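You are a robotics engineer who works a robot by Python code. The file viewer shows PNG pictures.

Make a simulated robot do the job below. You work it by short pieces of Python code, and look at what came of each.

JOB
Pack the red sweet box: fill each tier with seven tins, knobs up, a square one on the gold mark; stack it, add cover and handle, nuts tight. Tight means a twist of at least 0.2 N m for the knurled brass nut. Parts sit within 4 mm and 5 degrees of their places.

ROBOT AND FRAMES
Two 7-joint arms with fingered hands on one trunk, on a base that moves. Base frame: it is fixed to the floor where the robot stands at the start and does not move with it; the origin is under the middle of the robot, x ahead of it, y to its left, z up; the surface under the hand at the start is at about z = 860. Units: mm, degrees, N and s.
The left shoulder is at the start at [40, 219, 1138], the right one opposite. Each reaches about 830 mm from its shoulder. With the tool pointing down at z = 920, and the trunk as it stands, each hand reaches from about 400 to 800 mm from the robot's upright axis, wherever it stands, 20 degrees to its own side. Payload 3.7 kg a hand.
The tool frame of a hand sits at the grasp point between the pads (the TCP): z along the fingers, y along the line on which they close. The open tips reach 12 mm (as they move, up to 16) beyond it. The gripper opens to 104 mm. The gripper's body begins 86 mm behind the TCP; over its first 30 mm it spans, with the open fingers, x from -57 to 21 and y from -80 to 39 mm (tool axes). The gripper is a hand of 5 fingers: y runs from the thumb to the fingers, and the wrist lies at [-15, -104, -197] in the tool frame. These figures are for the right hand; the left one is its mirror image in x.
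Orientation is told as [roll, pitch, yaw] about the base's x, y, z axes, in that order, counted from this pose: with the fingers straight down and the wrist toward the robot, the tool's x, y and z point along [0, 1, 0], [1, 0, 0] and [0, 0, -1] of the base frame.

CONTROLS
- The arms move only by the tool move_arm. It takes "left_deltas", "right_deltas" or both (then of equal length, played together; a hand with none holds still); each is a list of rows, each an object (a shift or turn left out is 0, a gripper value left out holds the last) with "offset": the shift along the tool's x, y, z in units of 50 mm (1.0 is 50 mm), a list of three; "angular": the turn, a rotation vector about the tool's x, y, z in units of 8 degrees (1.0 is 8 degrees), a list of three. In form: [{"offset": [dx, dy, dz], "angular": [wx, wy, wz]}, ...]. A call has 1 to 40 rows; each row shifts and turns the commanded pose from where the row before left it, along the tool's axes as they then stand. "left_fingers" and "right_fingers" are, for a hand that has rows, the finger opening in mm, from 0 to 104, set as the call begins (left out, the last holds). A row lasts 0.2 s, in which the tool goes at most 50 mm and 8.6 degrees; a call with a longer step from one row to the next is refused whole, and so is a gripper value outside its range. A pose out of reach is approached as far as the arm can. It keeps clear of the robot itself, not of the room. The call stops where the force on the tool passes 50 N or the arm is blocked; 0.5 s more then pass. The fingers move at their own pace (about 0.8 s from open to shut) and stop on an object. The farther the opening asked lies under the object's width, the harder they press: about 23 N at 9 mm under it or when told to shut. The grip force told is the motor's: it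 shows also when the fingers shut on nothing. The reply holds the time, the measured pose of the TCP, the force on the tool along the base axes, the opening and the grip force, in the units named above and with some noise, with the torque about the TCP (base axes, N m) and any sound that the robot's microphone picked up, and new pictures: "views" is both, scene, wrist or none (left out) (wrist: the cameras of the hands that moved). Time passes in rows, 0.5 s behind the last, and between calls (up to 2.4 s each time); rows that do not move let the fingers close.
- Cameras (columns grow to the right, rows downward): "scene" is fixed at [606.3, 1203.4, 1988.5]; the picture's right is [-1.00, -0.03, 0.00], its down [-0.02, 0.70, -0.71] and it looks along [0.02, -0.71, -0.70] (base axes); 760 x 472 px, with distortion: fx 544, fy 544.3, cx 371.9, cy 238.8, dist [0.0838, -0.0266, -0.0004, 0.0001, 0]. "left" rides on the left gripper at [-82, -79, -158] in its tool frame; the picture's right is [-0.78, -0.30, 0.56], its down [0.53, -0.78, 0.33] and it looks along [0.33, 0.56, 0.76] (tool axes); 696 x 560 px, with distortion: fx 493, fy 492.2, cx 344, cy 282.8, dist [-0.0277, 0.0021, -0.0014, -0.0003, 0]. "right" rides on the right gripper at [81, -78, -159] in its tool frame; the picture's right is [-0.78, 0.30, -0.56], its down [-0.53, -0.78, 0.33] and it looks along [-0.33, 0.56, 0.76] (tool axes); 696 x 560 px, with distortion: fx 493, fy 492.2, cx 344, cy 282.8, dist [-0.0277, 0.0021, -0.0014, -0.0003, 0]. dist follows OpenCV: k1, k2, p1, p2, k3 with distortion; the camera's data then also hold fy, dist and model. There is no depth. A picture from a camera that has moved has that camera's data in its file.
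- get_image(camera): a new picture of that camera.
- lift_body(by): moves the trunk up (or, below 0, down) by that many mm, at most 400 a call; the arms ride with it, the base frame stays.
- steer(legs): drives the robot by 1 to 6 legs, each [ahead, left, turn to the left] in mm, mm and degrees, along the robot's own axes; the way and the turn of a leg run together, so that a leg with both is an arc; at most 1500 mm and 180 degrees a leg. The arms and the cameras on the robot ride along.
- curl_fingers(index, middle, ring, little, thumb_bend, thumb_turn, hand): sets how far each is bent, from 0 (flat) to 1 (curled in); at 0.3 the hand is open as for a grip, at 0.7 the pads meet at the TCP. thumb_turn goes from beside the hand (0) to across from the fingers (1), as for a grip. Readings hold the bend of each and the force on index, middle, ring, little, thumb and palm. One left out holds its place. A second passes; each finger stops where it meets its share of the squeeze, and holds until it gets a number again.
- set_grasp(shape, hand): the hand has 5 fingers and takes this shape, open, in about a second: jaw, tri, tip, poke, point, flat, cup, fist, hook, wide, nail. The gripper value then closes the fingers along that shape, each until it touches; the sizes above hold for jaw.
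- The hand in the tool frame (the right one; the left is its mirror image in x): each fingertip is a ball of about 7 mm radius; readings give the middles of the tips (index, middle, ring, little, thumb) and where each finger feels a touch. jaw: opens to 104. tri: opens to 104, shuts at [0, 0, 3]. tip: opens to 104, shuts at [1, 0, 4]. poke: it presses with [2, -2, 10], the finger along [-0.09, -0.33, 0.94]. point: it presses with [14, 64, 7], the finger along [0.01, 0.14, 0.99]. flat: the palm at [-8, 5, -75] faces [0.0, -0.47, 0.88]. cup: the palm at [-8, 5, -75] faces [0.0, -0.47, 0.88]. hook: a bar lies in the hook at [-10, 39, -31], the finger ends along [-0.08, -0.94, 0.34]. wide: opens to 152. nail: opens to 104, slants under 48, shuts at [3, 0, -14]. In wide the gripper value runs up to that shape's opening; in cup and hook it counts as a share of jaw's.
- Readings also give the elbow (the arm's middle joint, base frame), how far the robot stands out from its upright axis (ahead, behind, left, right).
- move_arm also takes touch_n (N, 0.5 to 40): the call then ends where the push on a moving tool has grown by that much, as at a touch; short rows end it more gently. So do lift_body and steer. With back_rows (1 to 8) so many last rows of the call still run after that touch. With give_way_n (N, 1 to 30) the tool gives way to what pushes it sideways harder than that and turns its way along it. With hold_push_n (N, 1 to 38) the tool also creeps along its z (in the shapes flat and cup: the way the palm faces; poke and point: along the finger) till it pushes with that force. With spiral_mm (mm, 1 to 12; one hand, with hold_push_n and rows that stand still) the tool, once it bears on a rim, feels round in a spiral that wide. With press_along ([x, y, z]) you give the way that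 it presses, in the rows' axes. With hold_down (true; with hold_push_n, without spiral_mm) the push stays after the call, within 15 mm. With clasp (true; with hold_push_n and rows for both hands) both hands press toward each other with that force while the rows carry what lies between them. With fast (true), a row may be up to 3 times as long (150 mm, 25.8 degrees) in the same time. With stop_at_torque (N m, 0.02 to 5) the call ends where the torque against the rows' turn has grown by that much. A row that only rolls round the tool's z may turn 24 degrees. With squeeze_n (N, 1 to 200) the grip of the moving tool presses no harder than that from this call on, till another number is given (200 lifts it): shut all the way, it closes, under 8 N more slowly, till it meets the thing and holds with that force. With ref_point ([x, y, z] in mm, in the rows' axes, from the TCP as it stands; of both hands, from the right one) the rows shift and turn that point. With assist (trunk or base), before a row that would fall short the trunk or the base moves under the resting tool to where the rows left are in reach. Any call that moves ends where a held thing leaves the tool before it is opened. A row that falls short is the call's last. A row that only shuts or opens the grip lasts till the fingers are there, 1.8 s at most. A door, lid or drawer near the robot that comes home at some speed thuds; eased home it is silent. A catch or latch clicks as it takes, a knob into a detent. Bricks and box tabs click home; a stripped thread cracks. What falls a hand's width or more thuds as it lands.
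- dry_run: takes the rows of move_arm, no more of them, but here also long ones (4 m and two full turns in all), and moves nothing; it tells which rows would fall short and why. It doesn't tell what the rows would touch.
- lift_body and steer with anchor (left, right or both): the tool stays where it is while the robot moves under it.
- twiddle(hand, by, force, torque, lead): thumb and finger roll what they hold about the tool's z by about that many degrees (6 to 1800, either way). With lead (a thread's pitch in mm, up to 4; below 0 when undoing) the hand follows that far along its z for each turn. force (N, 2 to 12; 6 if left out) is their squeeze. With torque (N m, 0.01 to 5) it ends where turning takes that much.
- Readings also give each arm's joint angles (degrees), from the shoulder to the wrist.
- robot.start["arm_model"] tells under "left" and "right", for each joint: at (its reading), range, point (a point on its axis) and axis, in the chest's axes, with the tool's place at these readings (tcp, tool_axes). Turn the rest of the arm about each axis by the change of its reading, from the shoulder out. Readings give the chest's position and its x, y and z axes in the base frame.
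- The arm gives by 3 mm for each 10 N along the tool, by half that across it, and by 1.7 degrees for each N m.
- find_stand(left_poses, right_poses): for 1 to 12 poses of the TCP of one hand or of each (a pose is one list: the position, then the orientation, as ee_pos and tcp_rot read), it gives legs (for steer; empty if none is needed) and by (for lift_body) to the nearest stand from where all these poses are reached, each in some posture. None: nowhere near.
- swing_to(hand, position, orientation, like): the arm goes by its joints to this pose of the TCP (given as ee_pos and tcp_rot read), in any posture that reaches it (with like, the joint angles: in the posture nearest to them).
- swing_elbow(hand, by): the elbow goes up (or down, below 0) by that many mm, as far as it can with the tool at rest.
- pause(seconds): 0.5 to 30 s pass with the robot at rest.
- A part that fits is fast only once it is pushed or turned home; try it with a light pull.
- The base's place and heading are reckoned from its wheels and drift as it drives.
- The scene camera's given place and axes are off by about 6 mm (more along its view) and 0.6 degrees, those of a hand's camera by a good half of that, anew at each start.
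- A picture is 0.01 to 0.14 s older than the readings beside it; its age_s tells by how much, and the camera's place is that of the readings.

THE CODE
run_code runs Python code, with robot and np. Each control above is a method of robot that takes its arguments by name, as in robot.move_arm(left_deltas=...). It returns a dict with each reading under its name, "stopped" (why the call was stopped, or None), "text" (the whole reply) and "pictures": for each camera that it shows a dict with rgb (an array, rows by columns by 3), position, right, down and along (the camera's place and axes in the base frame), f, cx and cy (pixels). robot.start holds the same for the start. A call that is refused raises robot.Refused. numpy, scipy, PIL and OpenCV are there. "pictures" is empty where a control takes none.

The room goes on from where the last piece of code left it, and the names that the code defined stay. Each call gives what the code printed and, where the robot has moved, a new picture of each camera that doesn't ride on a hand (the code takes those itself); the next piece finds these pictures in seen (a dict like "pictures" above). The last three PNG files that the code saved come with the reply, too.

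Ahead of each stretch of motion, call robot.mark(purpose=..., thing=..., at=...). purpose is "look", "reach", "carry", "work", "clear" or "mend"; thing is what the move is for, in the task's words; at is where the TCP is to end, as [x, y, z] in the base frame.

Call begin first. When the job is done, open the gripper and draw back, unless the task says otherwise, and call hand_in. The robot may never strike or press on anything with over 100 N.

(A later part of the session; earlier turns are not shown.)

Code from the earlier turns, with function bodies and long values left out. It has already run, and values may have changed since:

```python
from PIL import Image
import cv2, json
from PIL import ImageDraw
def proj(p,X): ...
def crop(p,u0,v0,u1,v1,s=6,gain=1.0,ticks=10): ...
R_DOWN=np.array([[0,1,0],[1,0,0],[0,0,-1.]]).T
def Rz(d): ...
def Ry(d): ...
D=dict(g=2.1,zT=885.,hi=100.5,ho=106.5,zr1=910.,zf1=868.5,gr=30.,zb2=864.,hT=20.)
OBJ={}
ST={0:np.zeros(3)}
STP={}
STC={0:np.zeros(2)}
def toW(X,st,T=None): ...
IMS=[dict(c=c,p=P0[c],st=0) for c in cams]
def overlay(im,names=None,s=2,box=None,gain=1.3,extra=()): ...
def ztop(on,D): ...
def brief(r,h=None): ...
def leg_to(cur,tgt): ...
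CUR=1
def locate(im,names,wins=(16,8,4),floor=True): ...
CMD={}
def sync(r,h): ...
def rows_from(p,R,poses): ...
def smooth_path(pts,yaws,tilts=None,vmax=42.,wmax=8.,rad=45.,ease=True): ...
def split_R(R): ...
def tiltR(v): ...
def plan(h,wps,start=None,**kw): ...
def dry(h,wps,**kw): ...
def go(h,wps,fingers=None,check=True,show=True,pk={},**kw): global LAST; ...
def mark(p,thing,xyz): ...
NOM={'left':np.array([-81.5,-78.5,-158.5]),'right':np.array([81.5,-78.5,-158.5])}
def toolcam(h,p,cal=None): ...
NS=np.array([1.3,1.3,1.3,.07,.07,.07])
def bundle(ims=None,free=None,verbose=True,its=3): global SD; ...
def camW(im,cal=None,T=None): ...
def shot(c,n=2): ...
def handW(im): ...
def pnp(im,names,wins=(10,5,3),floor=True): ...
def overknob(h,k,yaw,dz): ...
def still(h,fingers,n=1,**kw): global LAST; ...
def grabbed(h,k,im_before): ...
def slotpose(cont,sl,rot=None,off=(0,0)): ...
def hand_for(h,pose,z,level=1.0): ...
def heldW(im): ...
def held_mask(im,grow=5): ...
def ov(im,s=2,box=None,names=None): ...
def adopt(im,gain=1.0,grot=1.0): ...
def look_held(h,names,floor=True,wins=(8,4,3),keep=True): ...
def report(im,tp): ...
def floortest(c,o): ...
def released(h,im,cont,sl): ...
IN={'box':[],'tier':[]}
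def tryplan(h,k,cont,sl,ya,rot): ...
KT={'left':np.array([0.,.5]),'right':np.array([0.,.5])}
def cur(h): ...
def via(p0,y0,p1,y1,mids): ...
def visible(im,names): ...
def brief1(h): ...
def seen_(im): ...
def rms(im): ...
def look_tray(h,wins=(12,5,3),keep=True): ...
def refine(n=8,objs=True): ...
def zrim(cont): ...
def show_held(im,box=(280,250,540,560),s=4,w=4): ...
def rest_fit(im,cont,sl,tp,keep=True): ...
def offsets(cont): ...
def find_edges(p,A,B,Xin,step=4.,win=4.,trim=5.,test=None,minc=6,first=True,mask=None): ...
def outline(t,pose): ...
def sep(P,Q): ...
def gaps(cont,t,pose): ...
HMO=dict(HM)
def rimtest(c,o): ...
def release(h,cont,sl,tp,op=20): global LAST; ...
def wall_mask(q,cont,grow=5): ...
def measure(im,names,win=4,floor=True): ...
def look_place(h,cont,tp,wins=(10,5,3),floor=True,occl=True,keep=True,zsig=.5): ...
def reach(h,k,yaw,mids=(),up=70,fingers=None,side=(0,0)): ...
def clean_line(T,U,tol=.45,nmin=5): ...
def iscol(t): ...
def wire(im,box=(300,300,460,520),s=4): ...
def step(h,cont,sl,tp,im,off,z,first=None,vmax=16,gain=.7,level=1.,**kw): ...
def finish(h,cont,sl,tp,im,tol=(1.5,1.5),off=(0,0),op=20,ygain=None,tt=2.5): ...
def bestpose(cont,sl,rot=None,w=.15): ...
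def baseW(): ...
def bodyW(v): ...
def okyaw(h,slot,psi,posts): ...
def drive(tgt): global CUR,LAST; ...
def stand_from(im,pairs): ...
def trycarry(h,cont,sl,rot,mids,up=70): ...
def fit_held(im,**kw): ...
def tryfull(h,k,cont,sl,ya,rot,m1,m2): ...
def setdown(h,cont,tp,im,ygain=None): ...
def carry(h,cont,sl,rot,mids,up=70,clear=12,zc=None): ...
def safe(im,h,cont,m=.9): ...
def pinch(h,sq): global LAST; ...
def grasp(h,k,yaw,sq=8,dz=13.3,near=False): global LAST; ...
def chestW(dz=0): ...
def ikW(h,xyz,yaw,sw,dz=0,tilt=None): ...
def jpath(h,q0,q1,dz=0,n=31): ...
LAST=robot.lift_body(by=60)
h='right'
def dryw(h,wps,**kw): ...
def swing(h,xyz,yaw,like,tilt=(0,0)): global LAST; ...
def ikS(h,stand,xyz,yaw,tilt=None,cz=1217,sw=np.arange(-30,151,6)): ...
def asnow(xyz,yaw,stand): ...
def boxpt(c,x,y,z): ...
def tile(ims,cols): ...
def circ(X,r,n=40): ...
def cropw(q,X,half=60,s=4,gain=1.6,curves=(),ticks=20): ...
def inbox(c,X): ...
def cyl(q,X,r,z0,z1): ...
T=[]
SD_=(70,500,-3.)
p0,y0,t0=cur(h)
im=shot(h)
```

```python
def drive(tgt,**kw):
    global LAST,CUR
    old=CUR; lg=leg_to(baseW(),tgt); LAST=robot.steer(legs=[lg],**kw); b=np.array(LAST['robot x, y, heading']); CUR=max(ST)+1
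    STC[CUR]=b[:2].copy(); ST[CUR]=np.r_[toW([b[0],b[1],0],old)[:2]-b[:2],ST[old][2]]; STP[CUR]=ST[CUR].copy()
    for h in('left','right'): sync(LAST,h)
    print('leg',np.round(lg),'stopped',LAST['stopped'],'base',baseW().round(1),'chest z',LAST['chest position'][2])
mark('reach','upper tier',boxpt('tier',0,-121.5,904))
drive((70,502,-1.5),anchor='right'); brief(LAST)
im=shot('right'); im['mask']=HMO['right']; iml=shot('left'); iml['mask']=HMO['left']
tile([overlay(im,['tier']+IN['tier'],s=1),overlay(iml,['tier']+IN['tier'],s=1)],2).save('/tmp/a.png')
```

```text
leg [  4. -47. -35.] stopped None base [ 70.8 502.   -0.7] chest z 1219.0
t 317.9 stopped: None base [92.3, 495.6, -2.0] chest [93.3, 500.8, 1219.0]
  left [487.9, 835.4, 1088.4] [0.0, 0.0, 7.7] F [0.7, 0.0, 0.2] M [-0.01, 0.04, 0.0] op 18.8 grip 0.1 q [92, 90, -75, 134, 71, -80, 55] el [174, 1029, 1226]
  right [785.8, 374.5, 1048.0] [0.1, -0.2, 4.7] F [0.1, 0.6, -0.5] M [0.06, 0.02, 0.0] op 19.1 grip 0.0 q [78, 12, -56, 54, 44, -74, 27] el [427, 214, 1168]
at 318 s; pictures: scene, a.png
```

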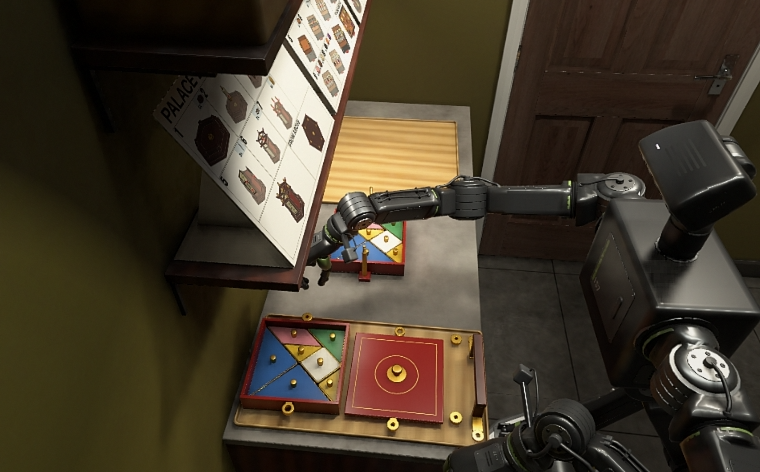

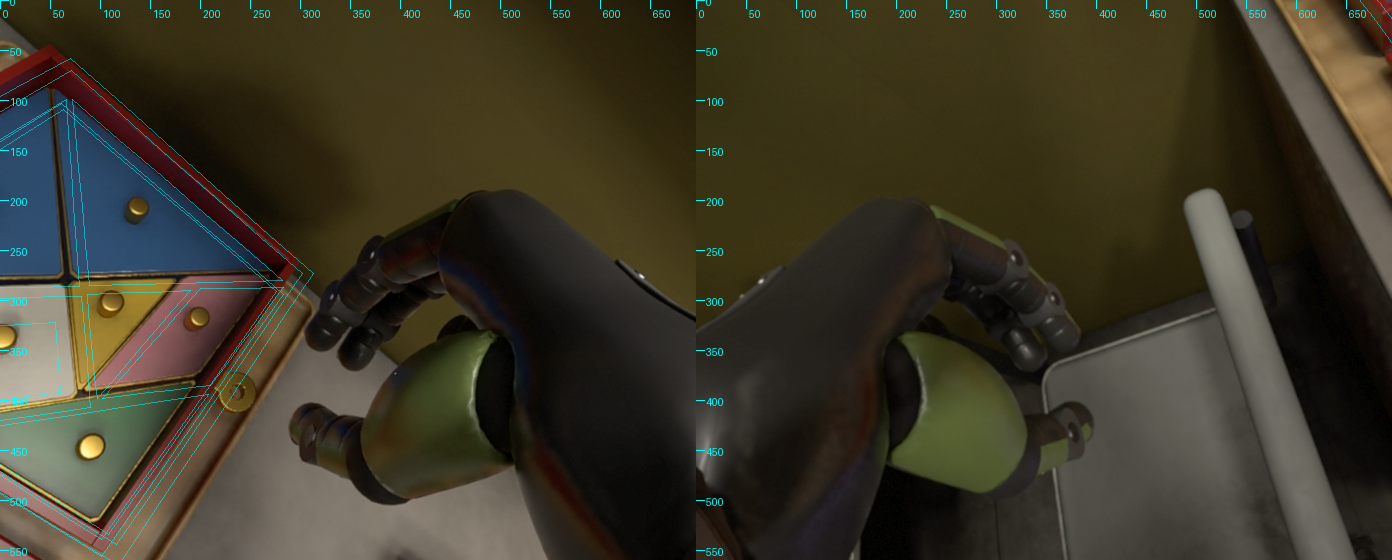

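```python
kn=lambda k:np.r_[OBJ[k]['pose'][:2],ztop(OBJ[k]['on'],D)+15.5]
stand_from(im,[(kn('tier_L2'),(139,206)),(kn('tier_S2'),(113,300)),(kn('tier_P'),(200,315)),(kn('tier_M'),(92,446))])
names=['tier']+IN['tier']
locate(im,names,wins=(5,3),floor=False); pnp(im,names,wins=(4,3),floor=False); print(seen_(im),rms(im),im['n'].round(2)); IMS.append(im); bundle(verbose=False); print(ST[CUR],baseW())
def plan2(wl,wr,**kw):
    out={}
    for hh,w in(('left',wl),('right',wr)):
        if w: out[hh]=plan(hh,w,**kw)[1]
    N=max(len(v) for v in out.values())
    for hh,w in(('left',wl),('right',wr)):
        if w and len(out[hh])<N:
            f=1.
            for it in range(200):
                f*=.97; k2=dict(kw); k2['vmax']=kw.get('vmax',42.)*f; k2['wmax']=kw.get('wmax',8.)*f; P=plan(hh,w,**k2)[1]
                if len(P)>N: break
                out[hh]=P
                if len(P)==N: break
            out[hh]=out[hh]+[out[hh][-1]]*(N-len(out[hh]))
    return {hh+'_deltas':rows_from(*CMD[hh],P) for hh,P in out.items()},out
def go2(wl,wr,fingers=None,pk={},dry_only=False,**kw):
    global LAST
    a,P=plan2(wl,wr,**pk); t=robot.dry_run(**a)['text'].split('\n')[0]
    if dry_only: print(len(next(iter(a.values()))),t); return
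    if 'every row' not in t: raise RuntimeError(t)
    if fingers is not None:
        for hh in P: a[hh+'_fingers']=fingers
    LAST=robot.move_arm(**a,**kw)
    for hh in P:
        if LAST['stopped']: sync(LAST,hh)
        else: CMD[hh]=P[hh][-1]
        brief1(hh)
SG={'left':1,'right':-1}
def ringpos(hh,z,c='tier',inw=0.): return boxpt(c,0,SG[hh]*(121.5-inw),z)
def ringyaw(hh,c='tier',out=6): return OBJ[c]['pose'][2]-SG[hh]*out
print(cur('left'),cur('right'))
go2([(ringpos('left',1055),ringyaw('left'))],[(ringpos('right',1055),ringyaw('right'))],dry_only=True)
go2([(ringpos('left',1055),ringyaw('left',out=0))],[(ringpos('right',1055),ringyaw('right',out=0))],dry_only=True)
```

```text
stand [-22.39   7.63   0.34] 0.8
stand [-21.84   6.88   0.38] {'tier_L1': 3, 'tier_P': 3, 'tier_M': 2, 'tier_Sq': 3, 'tier_S2': 3, 'tier_L2': 3, 'tier': 7}
{'tier_L1': 3, 'tier_P': 3, 'tier_M': 2, 'tier_Sq': 3, 'tier_S2': 3, 'tier_L2': 3, 'tier': 7} 0.62 [ 0.2  -0.03 -0.74  0.02 -0.02 -0.01]
[-22.16712816   7.87347473   0.30350349] [ 70.13287184 503.47347473  -1.69649651]
(array([ 463.92736354,  845.36424428, 1088.4       ]), np.float64(8.003503488663654), array([0., 0., 0.])) (array([ 764.26462225,  386.04871979, 1048.        ]), np.float64(5.003678021810373), array([ 9.99995938e-02, -2.00000102e-01, -7.95480410e-16]))
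11 every row is in reach
11 every row is in reach
at 318 s; pictures: scene
```

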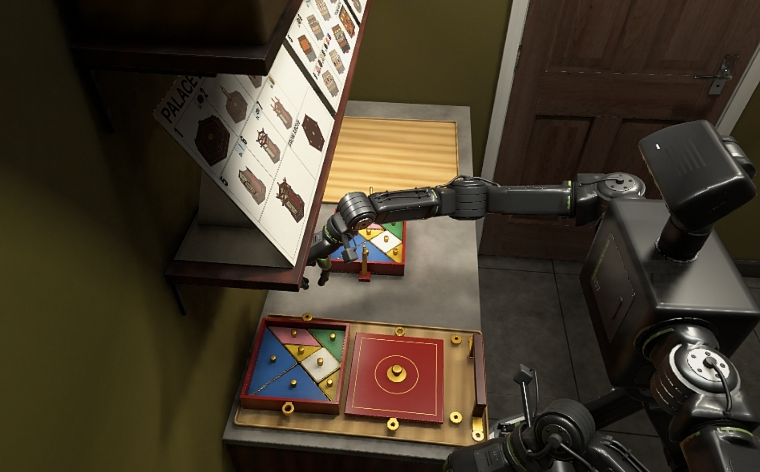

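```python
mark('reach','upper tier',ringpos('left',904))
LAST=robot.set_grasp(shape='tip',hand='right'); LAST=robot.set_grasp(shape='tip',hand='left')
go2([(ringpos('left',1055),ringyaw('left'))],[(ringpos('right',1055),ringyaw('right'))],fingers=42)
for hh in('left','right'): print(LAST[hh+'_fingertips'],LAST[hh+'_bend'])
print(LAST['trunk travel left (down, up)'],LAST['chest position'])
IM2={hh:shot(hh) for hh in SG}
tile([overlay(IM2[hh],['tier']+IN['tier'],s=1) for hh in('left','right')],2).save('/tmp/a.png')
```

```text
t 323.4  F [-0.2, 0.1, -0.4] op 43.8 ff [0.0, 0.1, 0.1, 0.0, 0.1, 0.0] q [90, 14, -77, 40, 68, -63, 21] el [430, 768, 1222] []
 t 323.4  F [-0.3, 0.3, -0.7] op 39.4 ff [0.0, 0.0, 0.1, 0.1, 0.1, 0.1] q [82, 8, -55, 42, 44, -71, 23] el [412, 248, 1187] []
[[1.0, 27.5, 4.1], [9.0, -4.0, -47.8], [25.1, -7.0, -55.5], [36.0, -7.5, -61.8], [-0.1, -28.8, 2.9]] [0.54, 0.93, 0.95, 0.96, 0.52, 1.0]
[[0.2, 28.5, 3.8], [-9.0, -4.4, -46.9], [-25.3, -6.8, -55.1], [-37.6, -8.7, -62.1], [-0.3, -28.8, 3.8]] [0.53, 0.93, 0.95, 0.96, 0.54, 1.0]
[-457.0, 15.0] [97.0, 497.8, 1218.6]
at 323 s; pictures: scene, a.png
```

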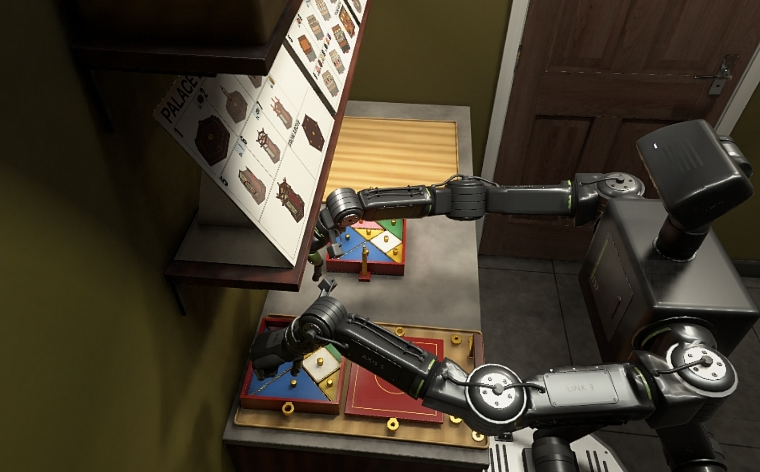

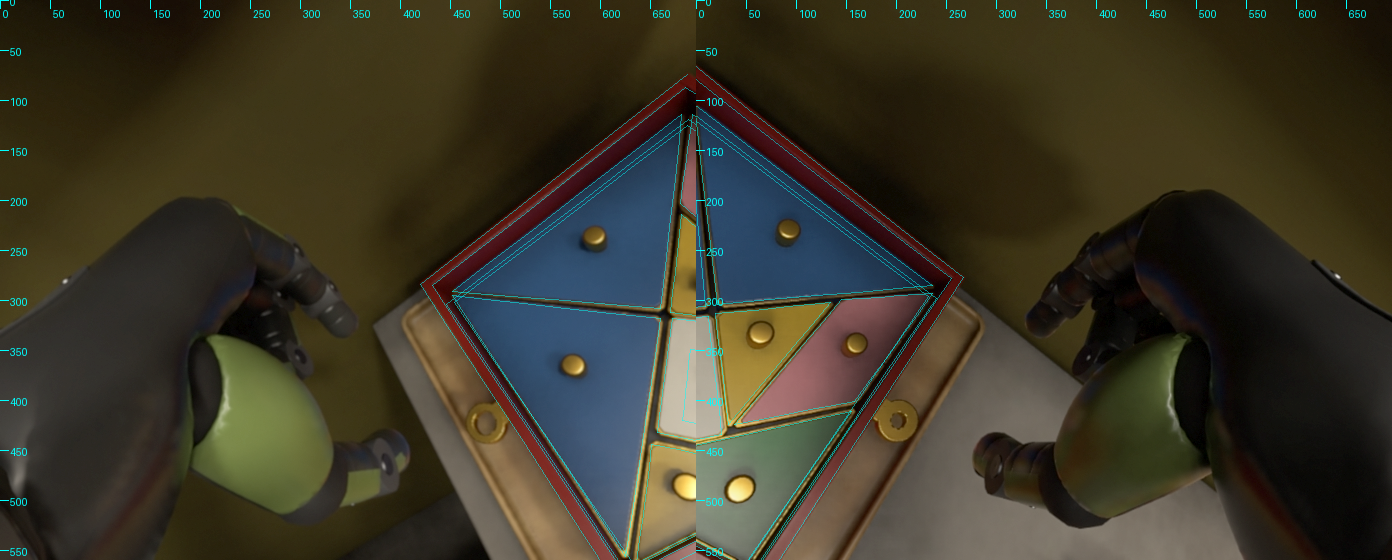

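```python
hh='right'; q=toolcam(hh,IM2[hh]['p']); I=crop(q,260,200,500,520,4,2.4,ticks=20); d=ImageDraw.Draw(I,'RGBA'); f=lambda X:tuple((proj(q,np.array(X,float))-[260,200]+.5)*4)
for X in LAST['right_fingertips']:
    x,y=f(X); d.ellipse([x-4,y-4,x+4,y+4],fill=(255,0,255,255))
for z in range(-60,11,10):
    d.line([f((-9,y,z)) for y in range(-20,51,10)],fill=(0,255,255,90)); d.text(f((-9,-20,z)),'z%d'%z,fill=(0,255,255,255))
for y in range(-20,51,10):
    d.line([f((-9,y,z)) for z in range(-60,11,10)],fill=(0,255,255,90)); d.text(f((-9,y,10)),'y%d'%y,fill=(255,255,0,255))
I.save('/tmp/a.png')
```

```text
at 323 s; pictures: a.png
```

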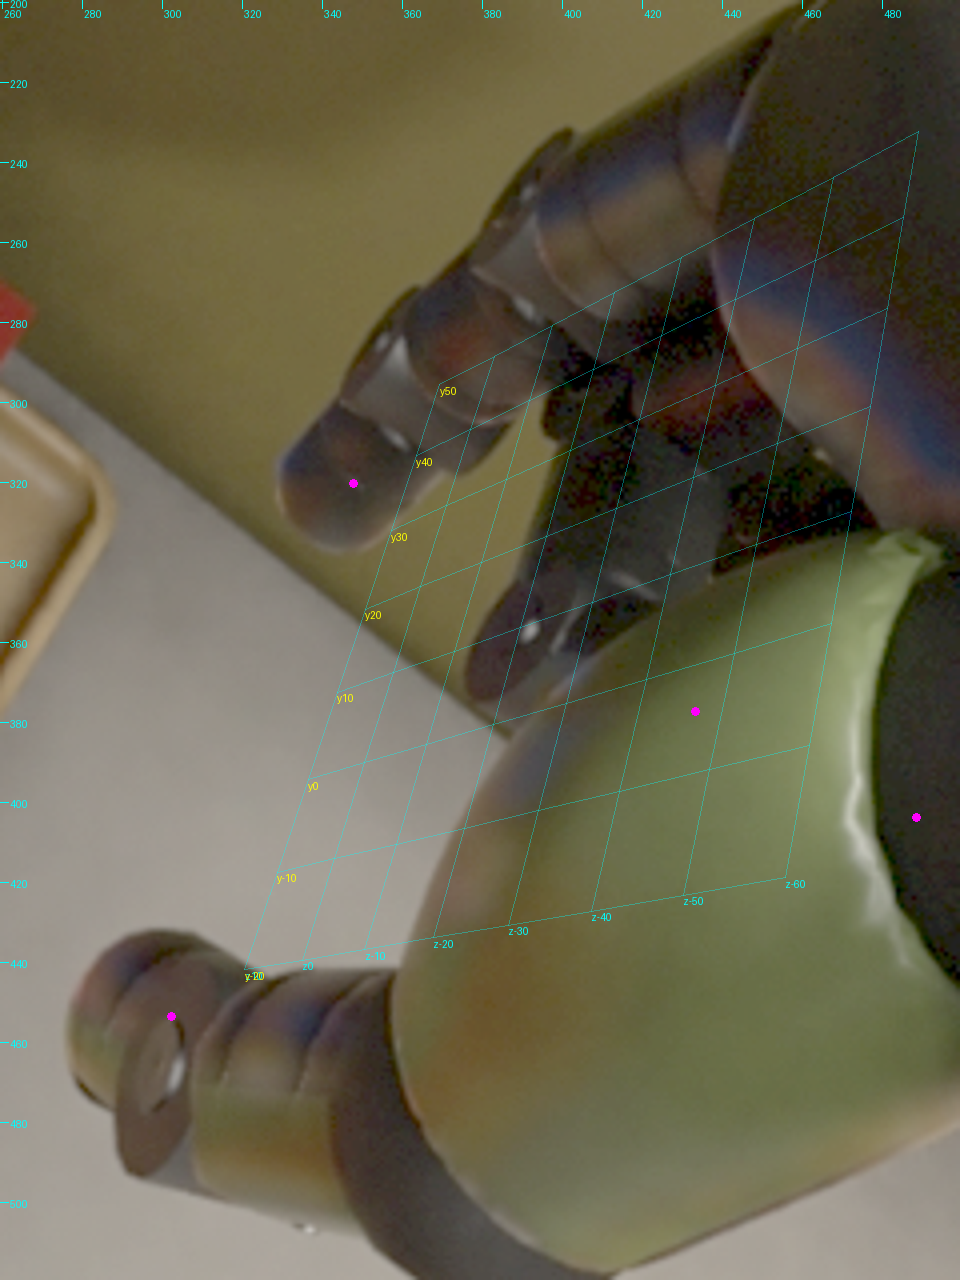

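```python
def look2(c='tier',names=None,wins=(8,4,3),keep=True,mask=None):
    out={}
    for hh in SG:
        m=shot(hh); m['mask']=(mask or HMO)[hh]; pnp(m,names or [c]+IN[c],wins=wins,floor=False); out[hh]=m
        if keep: IMS.append(m)
    return out
IM2=look2(); bundle(verbose=False)
for hh in SG: print(hh,seen_(IM2[hh]),rms(IM2[hh]),IM2[hh]['n'].round(1),(handW(IM2[hh])[0]-ringpos(hh,1055)).round(1))
mark('reach','upper tier',ringpos('right',904))
LAST=robot.lift_body(by=-126)
for hh in SG: sync(LAST,hh)
brief(LAST)
IM2=look2(); bundle(verbose=False)
for hh in SG: print(hh,seen_(IM2[hh]),rms(IM2[hh]),IM2[hh]['n'].round(1),(handW(IM2[hh])[0]-ringpos(hh,929)).round(1))
tile([ov(IM2[hh],s=1) for hh in('left','right')],2).save('/tmp/a.png')
```

```text
left {'tier_L1': 3, 'tier_P': 1, 'tier_Sq': 1, 'tier_S1': 2, 'tier_S2': 1, 'tier_L2': 3, 'tier': 4} 0.96 [ 0.   0.  -0.2  0.   0.   0. ] [-0.  -0.5  2.6]
right {'tier_L1': 1, 'tier_P': 3, 'tier_M': 2, 'tier_Sq': 1, 'tier_S2': 3, 'tier_L2': 3, 'tier': 4} 0.63 [-0.9  0.3  0.4 -0.   0.   0. ] [-1.  -1.5 -2.1]
t 325.4 stopped: None base [92.3, 495.6, -1.9] chest [95.0, 497.7, 1093.1]
  left [826.1, 609.6, 932.0] [0.0, 0.1, -9.4] F [-0.2, -0.2, -0.5] M [0.01, 0.0, 0.02] op 43.8 grip 0.1 q [90, 13, -78, 39, 68, -62, 20] el [452, 760, 1101]
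  right [808.3, 365.6, 927.7] [-0.1, 0.2, 2.7] F [0.4, 0.1, 0.2] M [0.01, 0.0, 0.0] op 39.4 grip 0.1 q [82, 8, -56, 42, 45, -71, 23] el [435, 239, 1061]
left {'tier_L1': 3, 'tier_P': 1, 'tier_Sq': 1, 'tier_S1': 1, 'tier_S2': 1, 'tier_L2': 3, 'tier': 4} 0.65 [ 0.2  0.2  0.4 -0.  -0.  -0. ] [-0.  -0.2  3. ]
right {'tier_L1': 1, 'tier_P': 3, 'tier_M': 2, 'tier_Sq': 1, 'tier_S2': 3, 'tier_L2': 3, 'tier': 4} 0.45 [ 1.  -0.4 -0.4  0.  -0.  -0. ] [-2.4 -2.  -1.3]
at 325 s; pictures: scene, a.png
```

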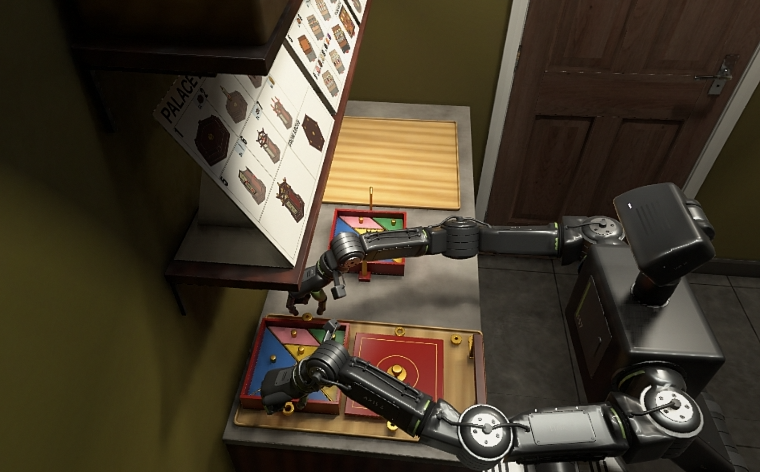

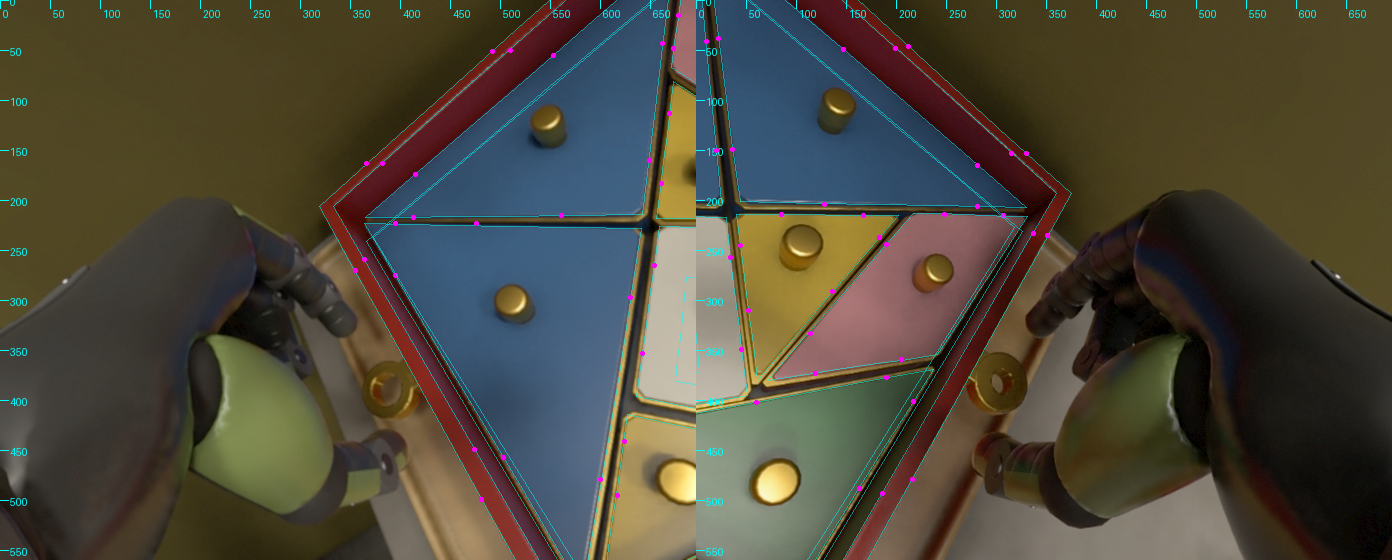

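```python
PP=np.array([0,0,3.4]); ROLL=18.
def ringwp(hh,z,inw=1.5,c='tier',out=2,roll=None):
    yaw=ringyaw(hh,c,out); t=np.array([-SG[hh]*(ROLL if roll is None else roll),0,0]); R=Rz(yaw)@tiltR(t)@R_DOWN
    return (ringpos(hh,z,c,inw)-R@PP,yaw,t)
def pinchW(m): p,R=handW(m); return p+R@PP
for hh in SG: adopt(IM2[hh],gain=.7)
go2([ringwp('left',911,inw=-1.5)],[ringwp('right',911,inw=-1.5)],pk=dict(vmax=8,wmax=5))
IM2=look2(); bundle(verbose=False)
for hh in SG: print(hh,seen_(IM2[hh]),rms(IM2[hh]),IM2[hh]['n'].round(1),inbox('tier',pinchW(IM2[hh])).round(1),[np.round(v,1) for v in split_R(handW(IM2[hh])[1])])
tile([ov(IM2[hh],s=1) for hh in('left','right')],2).save('/tmp/a.png')
```

```text
adopt [ 0.1  0.  -0. ] [0.14 0.02 0.13] vs reading [ 0.1  0.  -0. ] n [0.2 0.2 0.4]
  adopt [ 1.2 -0.3 -0. ] [0.15 0.09 0.04] vs reading [ 1.2 -0.3 -0. ] n [ 1.  -0.4 -0.4]
 t 327.0  F [0.5, 0.0, -0.3] op 43.8 ff [0.0, 0.0, 0.1, 0.0, 0.0, 0.1] q [84, 19, -69, 41, 77, -57, 21] el [423, 801, 1066] []
 t 327.0  F [0.0, 0.0, 0.3] op 39.4 ff [0.0, 0.0, 0.0, 0.0, 0.0, 0.1] q [76, 12, -47, 46, 52, -65, 27] el [408, 221, 1030] []
left {'tier_L1': 3, 'tier_P': 1, 'tier_Sq': 2, 'tier_S1': 1, 'tier_S2': 1, 'tier_L2': 3, 'tier': 2} 0.7 [-0.1  0.4  0.2 -0.  -0.  -0. ] [1.000e-01 1.242e+02 9.103e+02] [np.float64(-5.2), array([-18.1,  -0.3,  -0. ])]
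right {'tier_L1': 1, 'tier_P': 4, 'tier_M': 1, 'tier_Sq': 2, 'tier_S2': 3, 'tier_L2': 3, 'tier': 3} 0.47 [ 0.2  0.2 -0.4 -0.   0.   0. ] [-3.000e-01 -1.227e+02  9.095e+02] [np.float64(-0.8), array([18.2,  0. , -0. ])]
at 327 s; pictures: scene, a.png
```

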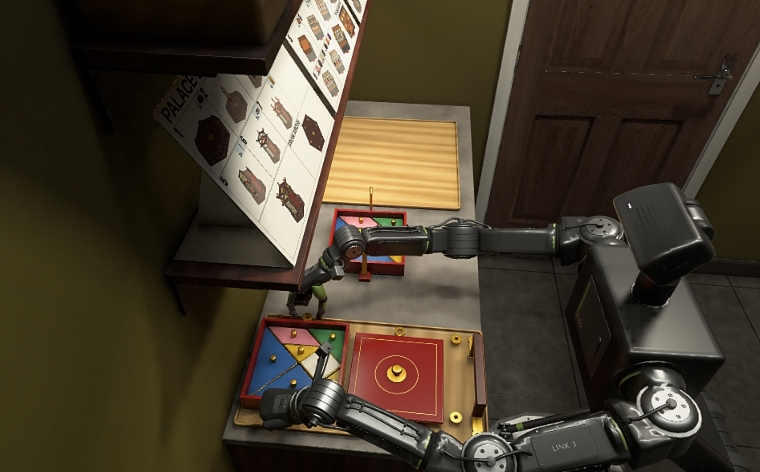

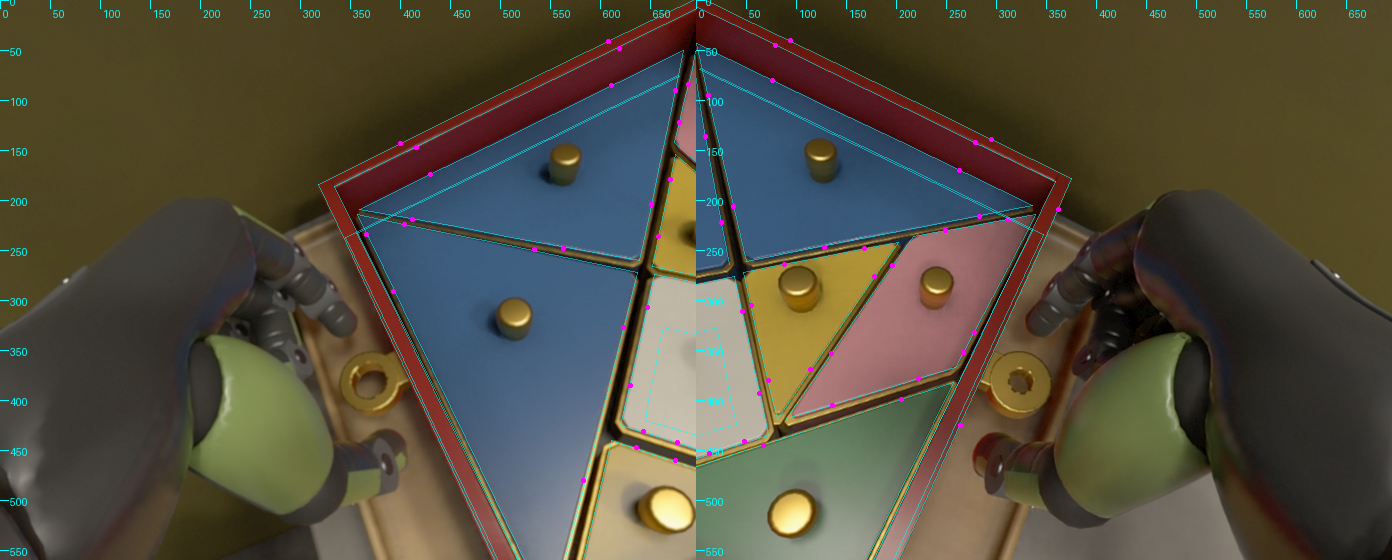

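```python
np.set_printoptions(suppress=True)
for hh in SG: adopt(IM2[hh],gain=.7)
go2([ringwp('left',900.3,inw=1)],[ringwp('right',900.3,inw=1)],pk=dict(vmax=5,wmax=5),fingers=34,touch_n=4)
IM2=look2(wins=(5,3),keep=False)
for hh in SG: print(hh,seen_(IM2[hh]),rms(IM2[hh]),IM2[hh]['n'].round(1),inbox('tier',pinchW(IM2[hh])).round(1),LAST[hh+'_fingertips'][0],LAST[hh+'_fingertips'][4])
def ringview(m,c='tier',zr_=909.1,half=75,s=4,extra=()):
    hh=m['c']; q=camW(m); X=ringpos(hh,zr_,c); p,R=handW(m)
    cs=[circ(X,12),circ(X,4.7 if hh=='right' else 6.7)]
    for i in(0,4):
        t=p+R@np.array(LAST[hh+'_fingertips'][i]); v=t-q['position']; a=np.cross(v,[0,0,1]); a/=np.linalg.norm(a); b=np.cross(v,a); b/=np.linalg.norm(b); an=np.linspace(0,6.3,30); cs.append(t+7*(np.outer(np.cos(an),a)+np.outer(np.sin(an),b)))
    return cropw(q,X,half,s,1.8,curves=cs+list(extra))
tile([ringview(IM2[hh]) for hh in('left','right')],2).save('/tmp/a.png')
```

```text
adopt [ 0.2  1.2 -0.7] [-0.1  -0.31 -0.13] vs reading [ 0.1 -0.1 -0.9] n [-0.1  0.4  0.2]
  adopt [-0.2  0.2 -1.5] [0.19 0.02 0.19] vs reading [-0.   1.3 -0.1] n [ 0.2  0.2 -0.4]
 t 328.3  F [0.3, -0.7, 0.0] op 35.5 ff [0.0, 0.0, 0.0, 0.0, 0.0, 0.1] q [83, 18, -70, 41, 76, -56, 22] el [423, 799, 1062] []
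 t 328.3  F [0.7, 0.2, -0.2] op 36.2 ff [0.0, 0.1, 0.0, 0.1, 0.0, 0.1] q [75, 12, -47, 45, 51, -64, 27] el [405, 223, 1024] []
left {'tier_L1': 3, 'tier_P': 1, 'tier_Sq': 2, 'tier_S1': 1, 'tier_S2': 1, 'tier_L2': 3, 'tier': 3} 0.82 [-0.4  0.1  0.6 -0.   0.   0.1] [ -0.  119.2 900.2] [-0.5, 23.7, 4.2] [-0.6, -25.2, 3.2]
right {'tier_L1': 1, 'tier_P': 4, 'tier_M': 1, 'tier_Sq': 2, 'tier_S2': 3, 'tier_L2': 3, 'tier': 3} 0.52 [ 0.2 -1.5 -0.3 -0.   0.   0.1] [   0.2 -120.3  900.4] [0.3, 24.0, 4.1] [0.2, -24.5, 2.7]
at 328 s; pictures: scene, a.png
```

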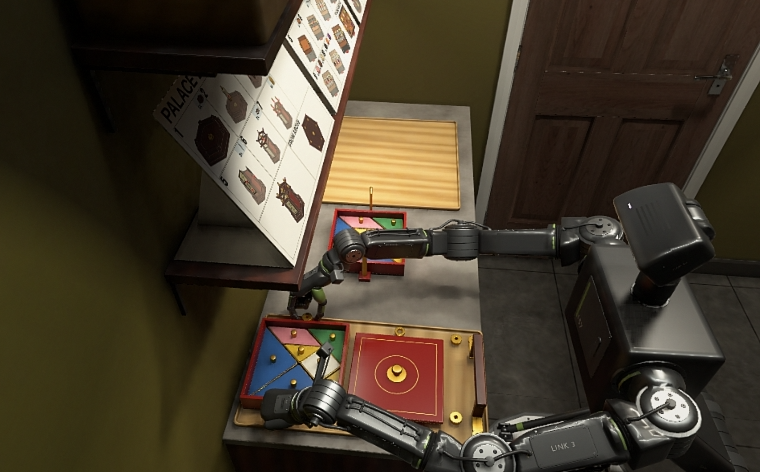

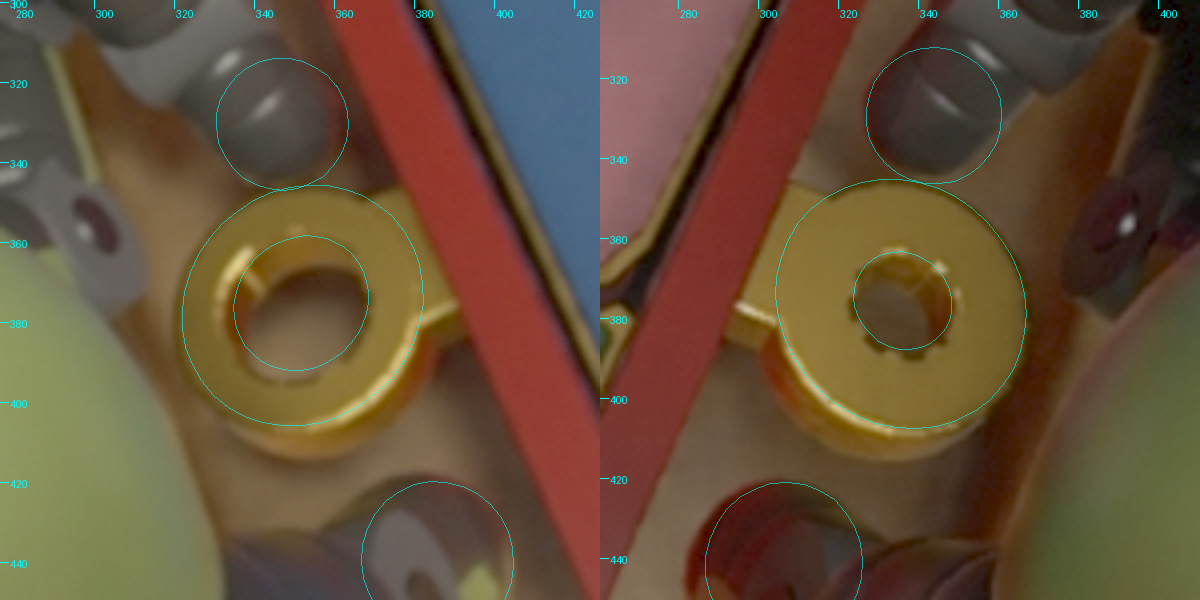

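```python
def st2():
    r=LAST; print('t',r['clock'],'stopped',r['stopped'],[ (k,v) for k,v in r.items() if 'sound' in k or 'heard' in k or 'micro' in k])
    for hh in SG: print(' ',hh,'F',r.get(hh+'_mean force',r[hh+'_force']),'M',r[hh+'_moment'],'op',r[hh+'_opening'],'grip',r[hh+'_grasp_force'],'ff',r[hh+'_finger forces'],'tips',r[hh+'_fingertips'][0],r[hh+'_fingertips'][4],'touch',r.get(hh+'_touch'))
LAST=robot.move_arm(left_deltas=[{}]*6,right_deltas=[{}]*6,left_fingers=0,right_fingers=0,squeeze_n=10); st2()
if min(LAST[hh+'_grasp_force'] for hh in SG)<9: LAST=robot.pause(seconds=1); st2()
IM2=look2(wins=(5,3),keep=False)
for hh in SG: print(hh,rms(IM2[hh]),IM2[hh]['n'].round(1),inbox('tier',pinchW(IM2[hh])).round(1))
tile([ringview(IM2[hh]) for hh in('left','right')],2).save('/tmp/a.png')
```

```text
t 331.0 stopped None []
  left F [0.66, -1.03, 0.15] M [-0.05, 0.01, 0.03] op 19.0 grip 10.4 ff [7.9, 0.0, 0.0, 0.1, 7.0, 0.0] tips [-0.5, 15.3, 3.4] [-1.1, -18.1, 2.8] touch [[0.8, 10.5, 2.8], None, None, None, [0.5, -13.3, 1.9]]
  right F [0.15, 0.95, -0.13] M [0.01, 0.02, 0.02] op 21.0 grip 9.5 ff [8.0, 0.0, 0.0, 0.0, 7.4, 0.1] tips [1.5, 15.0, 3.2] [0.8, -17.9, 2.9] touch [[-0.4, 10.9, 0.8], None, None, None, [-1.2, -13.3, 0.8]]
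left 0.81 [-0.4  0.1  0.6 -0.   0.   0.1] [  0.5 118.8 900. ]
right 0.5 [ 0.  -0.3 -0.6  0.   0.  -0. ] [   0.5 -120.1  899.1]
at 331 s; pictures: scene, a.png
```

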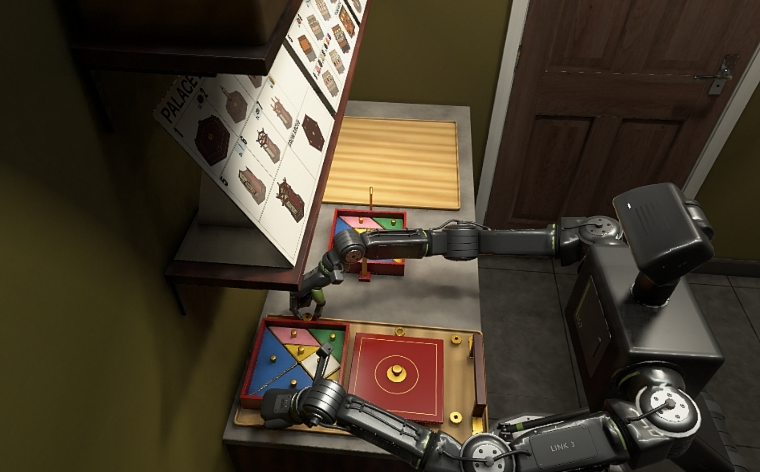

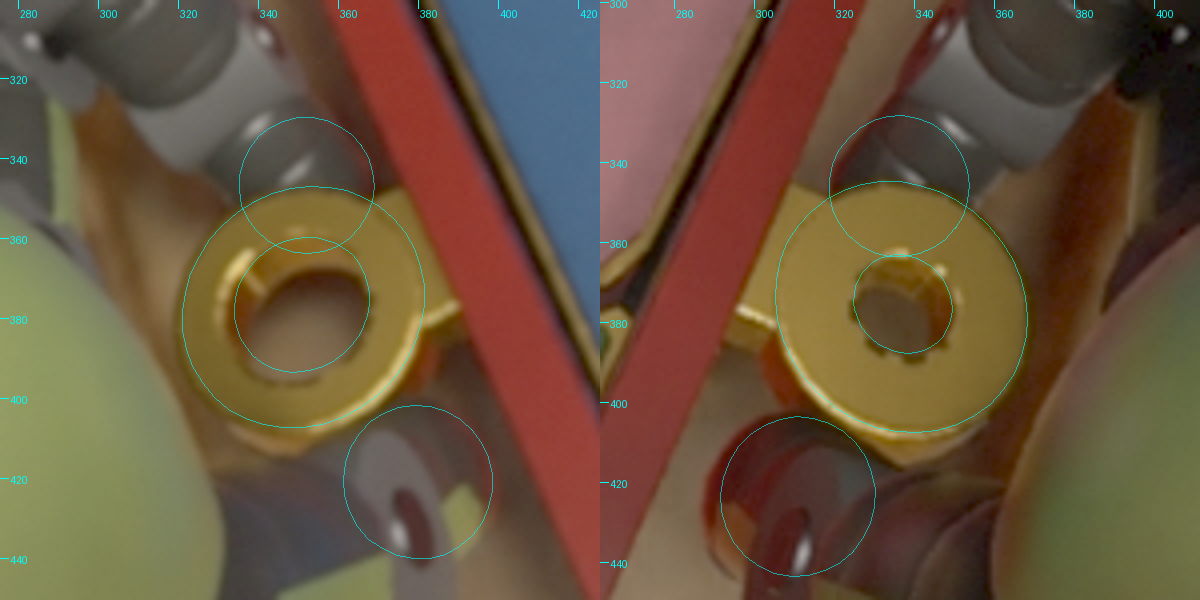

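```python
mark('carry','upper tier onto the lower tier',boxpt('box',0,-121.5,949))
LAST=robot.lift_body(by=14); st2()
LAST=robot.pause(seconds=.6); st2()
IM3={hh:shot(hh) for hh in SG}
def tierin(m,m0,wins=(8,4,3)):
    "pose of the hand against the (carried) tier: refit as if the tier still stood on the tray"
    f=dict(m0); f['p']=dict(m0['p']); f['p']['rgb']=m['p']['rgb']; f['n']=m0['n'].copy(); f['mask']=HMO[m['c']]; f.pop('m',None); f.pop('r',None)
    global NS
    ns=NS.copy(); NS=np.array([6,6,6,2,2,2.])
    try: pnp(f,['tier']+IN['tier'],wins=wins,floor=False)
    finally: NS=ns
    return f
G0=dict(IM2); G={}
for hh in SG:
    G[hh]=tierin(IM3[hh],G0[hh]); print(hh,seen_(G[hh]),rms(G[hh]),inbox('tier',pinchW(G[hh])).round(1),[np.round(v,1) for v in split_R(handW(G[hh])[1])], toW(LAST[hh+'_ee_pos'],CUR).round(1))
tile([ringview(G[hh]) for hh in('left','right')],2).save('/tmp/a.png')
```

```text
t 331.9 stopped None []
  left F [0.4, -2.5, -0.3] M [-0.05, -0.01, -0.02] op 16.2 grip 9.2 ff [4.7, 0.0, 0.0, 0.0, 4.5, 0.0] tips [-1.9, 9.0, 3.3] [-2.5, -13.2, 0.4] touch [[4.3, 9.7, 10.2], None, None, None, [4.4, -13.3, 10.0]]
  right F [0.0, 3.6, -4.7] M [0.04, 0.01, -0.01] op 20.9 grip 9.5 ff [8.4, 0.1, 0.0, 0.0, 7.9, 0.0] tips [0.5, 15.7, 4.2] [0.7, -19.1, 3.4] touch [[-0.1, 10.8, 2.9], None, None, None, [-1.1, -12.6, 2.4]]
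t 332.5 stopped None []
  left F [0.2, -2.89, -0.79] M [-0.03, -0.01, -0.02] op 14.7 grip 9.7 ff [4.8, 0.0, 0.0, 0.0, 4.4, 0.0] tips [-1.9, 9.0, 3.3] [-1.9, -12.3, 1.4] touch [[3.6, 8.4, 9.7], None, None, None, [4.0, -13.9, 9.9]]
  right F [0.48, 4.32, -5.0] M [0.03, 0.04, -0.03] op 20.9 grip 10.4 ff [8.4, 0.0, 0.0, 0.1, 7.8, 0.0] tips [0.5, 15.7, 4.2] [0.7, -19.1, 3.4] touch [[-0.6, 11.3, 3.0], None, None, None, [-0.9, -13.0, 1.4]]
left {'tier_L1': 3, 'tier_P': 1, 'tier_Sq': 2, 'tier_S1': 1, 'tier_S2': 1, 'tier_L2': 3, 'tier': 3} 0.66 [  0.3 118.4 898.5] [np.float64(-5.3), array([-18. ,  -1.1,   0. ])] [802.6 618.9 918.7]
right {'tier_L1': 1, 'tier_P': 4, 'tier_M': 1, 'tier_Sq': 2, 'tier_S2': 3, 'tier_L2': 3, 'tier': 3} 0.51 [   0.5 -120.1  899.1] [np.float64(-1.3), array([18.2,  0.2, -0. ])] [790.3 379.7 913.7]
at 333 s; pictures: scene, a.png
```

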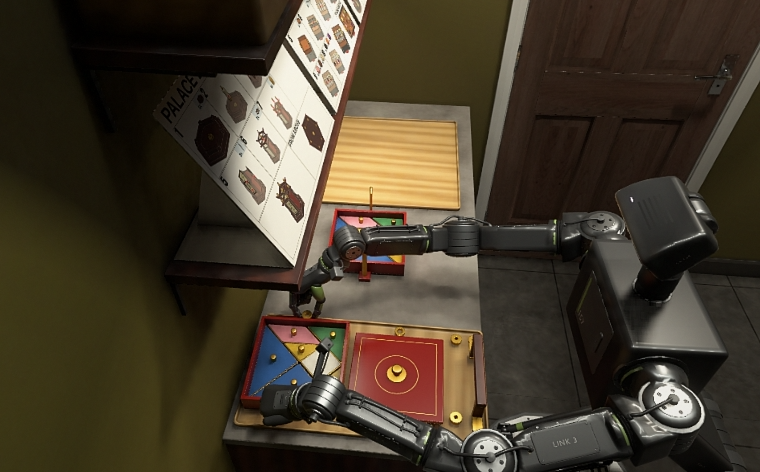

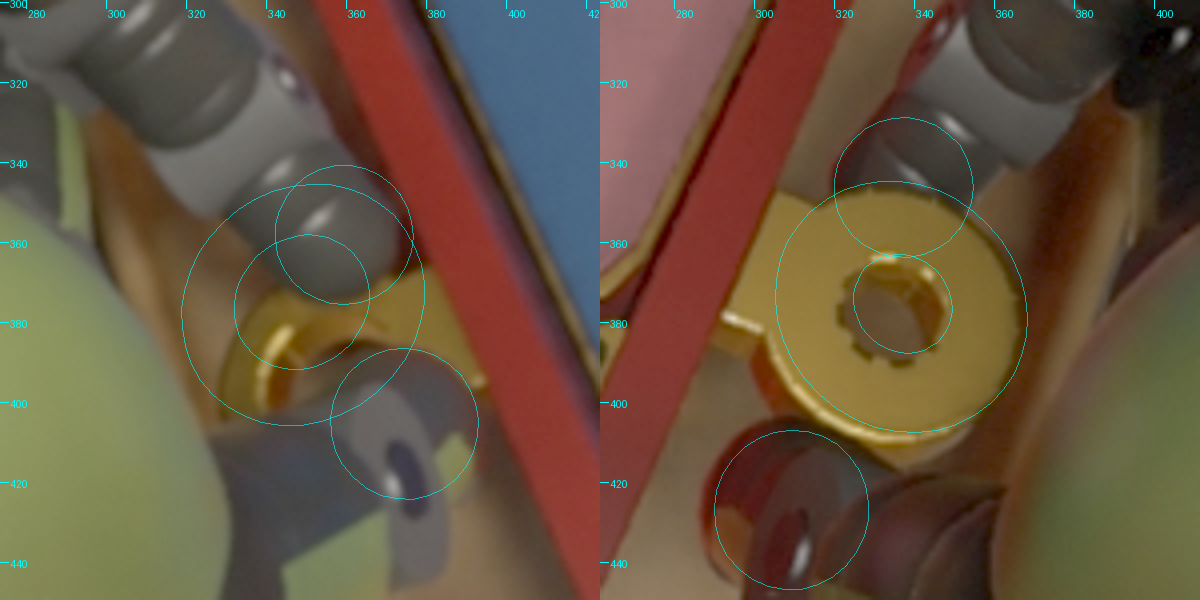

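```python
def sideview(m,xp,y0=-50,y1=50,z0=-45,z1=25,s=7,gain=2.2,tips=None):
    hh=m['c']; q=toolcam(hh,m['p']); ys=y0+(np.arange((y1-y0)*s)+.5)/s; zs=z0+(np.arange((z1-z0)*s)+.5)/s; Zg,Yg=np.meshgrid(zs,ys,indexing='ij')
    uv=proj(q,np.stack([np.full_like(Yg,xp*(1 if hh=='right' else -1)),Yg,Zg],-1)).astype(np.float32); o=cv2.remap(q['rgb'].astype(np.float32),uv[...,0],uv[...,1],cv2.INTER_CUBIC)
    I=Image.fromarray(np.clip(255*(np.clip(o,0,255)/255)**(1/gain),0,255).astype(np.uint8)); d=ImageDraw.Draw(I,'RGBA')
    for y in range(y0,y1,10): d.line([((y-y0)*s,0),((y-y0)*s,I.height)],fill=(0,255,255,60)); d.text(((y-y0)*s+2,2),str(y),fill=(255,255,255))
    for z in range(-40,z1,10): d.line([(0,(z-z0)*s),(I.width,(z-z0)*s)],fill=(0,255,255,60)); d.text((2,(z-z0)*s),str(z),fill=(255,255,255))
    for t in tips or []: x,y=(t[1]-y0)*s,(t[2]-z0)*s; d.ellipse([x-3,y-3,x+3,y+3],fill=(255,0,255))
    return I
tl=[[-0.5,15.3,3.4],[-1.1,-18.1,2.8]]; tr=[[1.5,15.0,3.2],[0.8,-17.9,2.9]]
tile([sideview(IM2['left'],0,tips=tl),sideview(IM2['left'],8,tips=tl),sideview(IM2['right'],0,tips=tr),sideview(IM2['right'],8,tips=tr)],2).save('/tmp/a.png')
print(NS)
```

```text
[1.3  1.3  1.3  0.07 0.07 0.07]
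at 333 s; pictures: a.png
```

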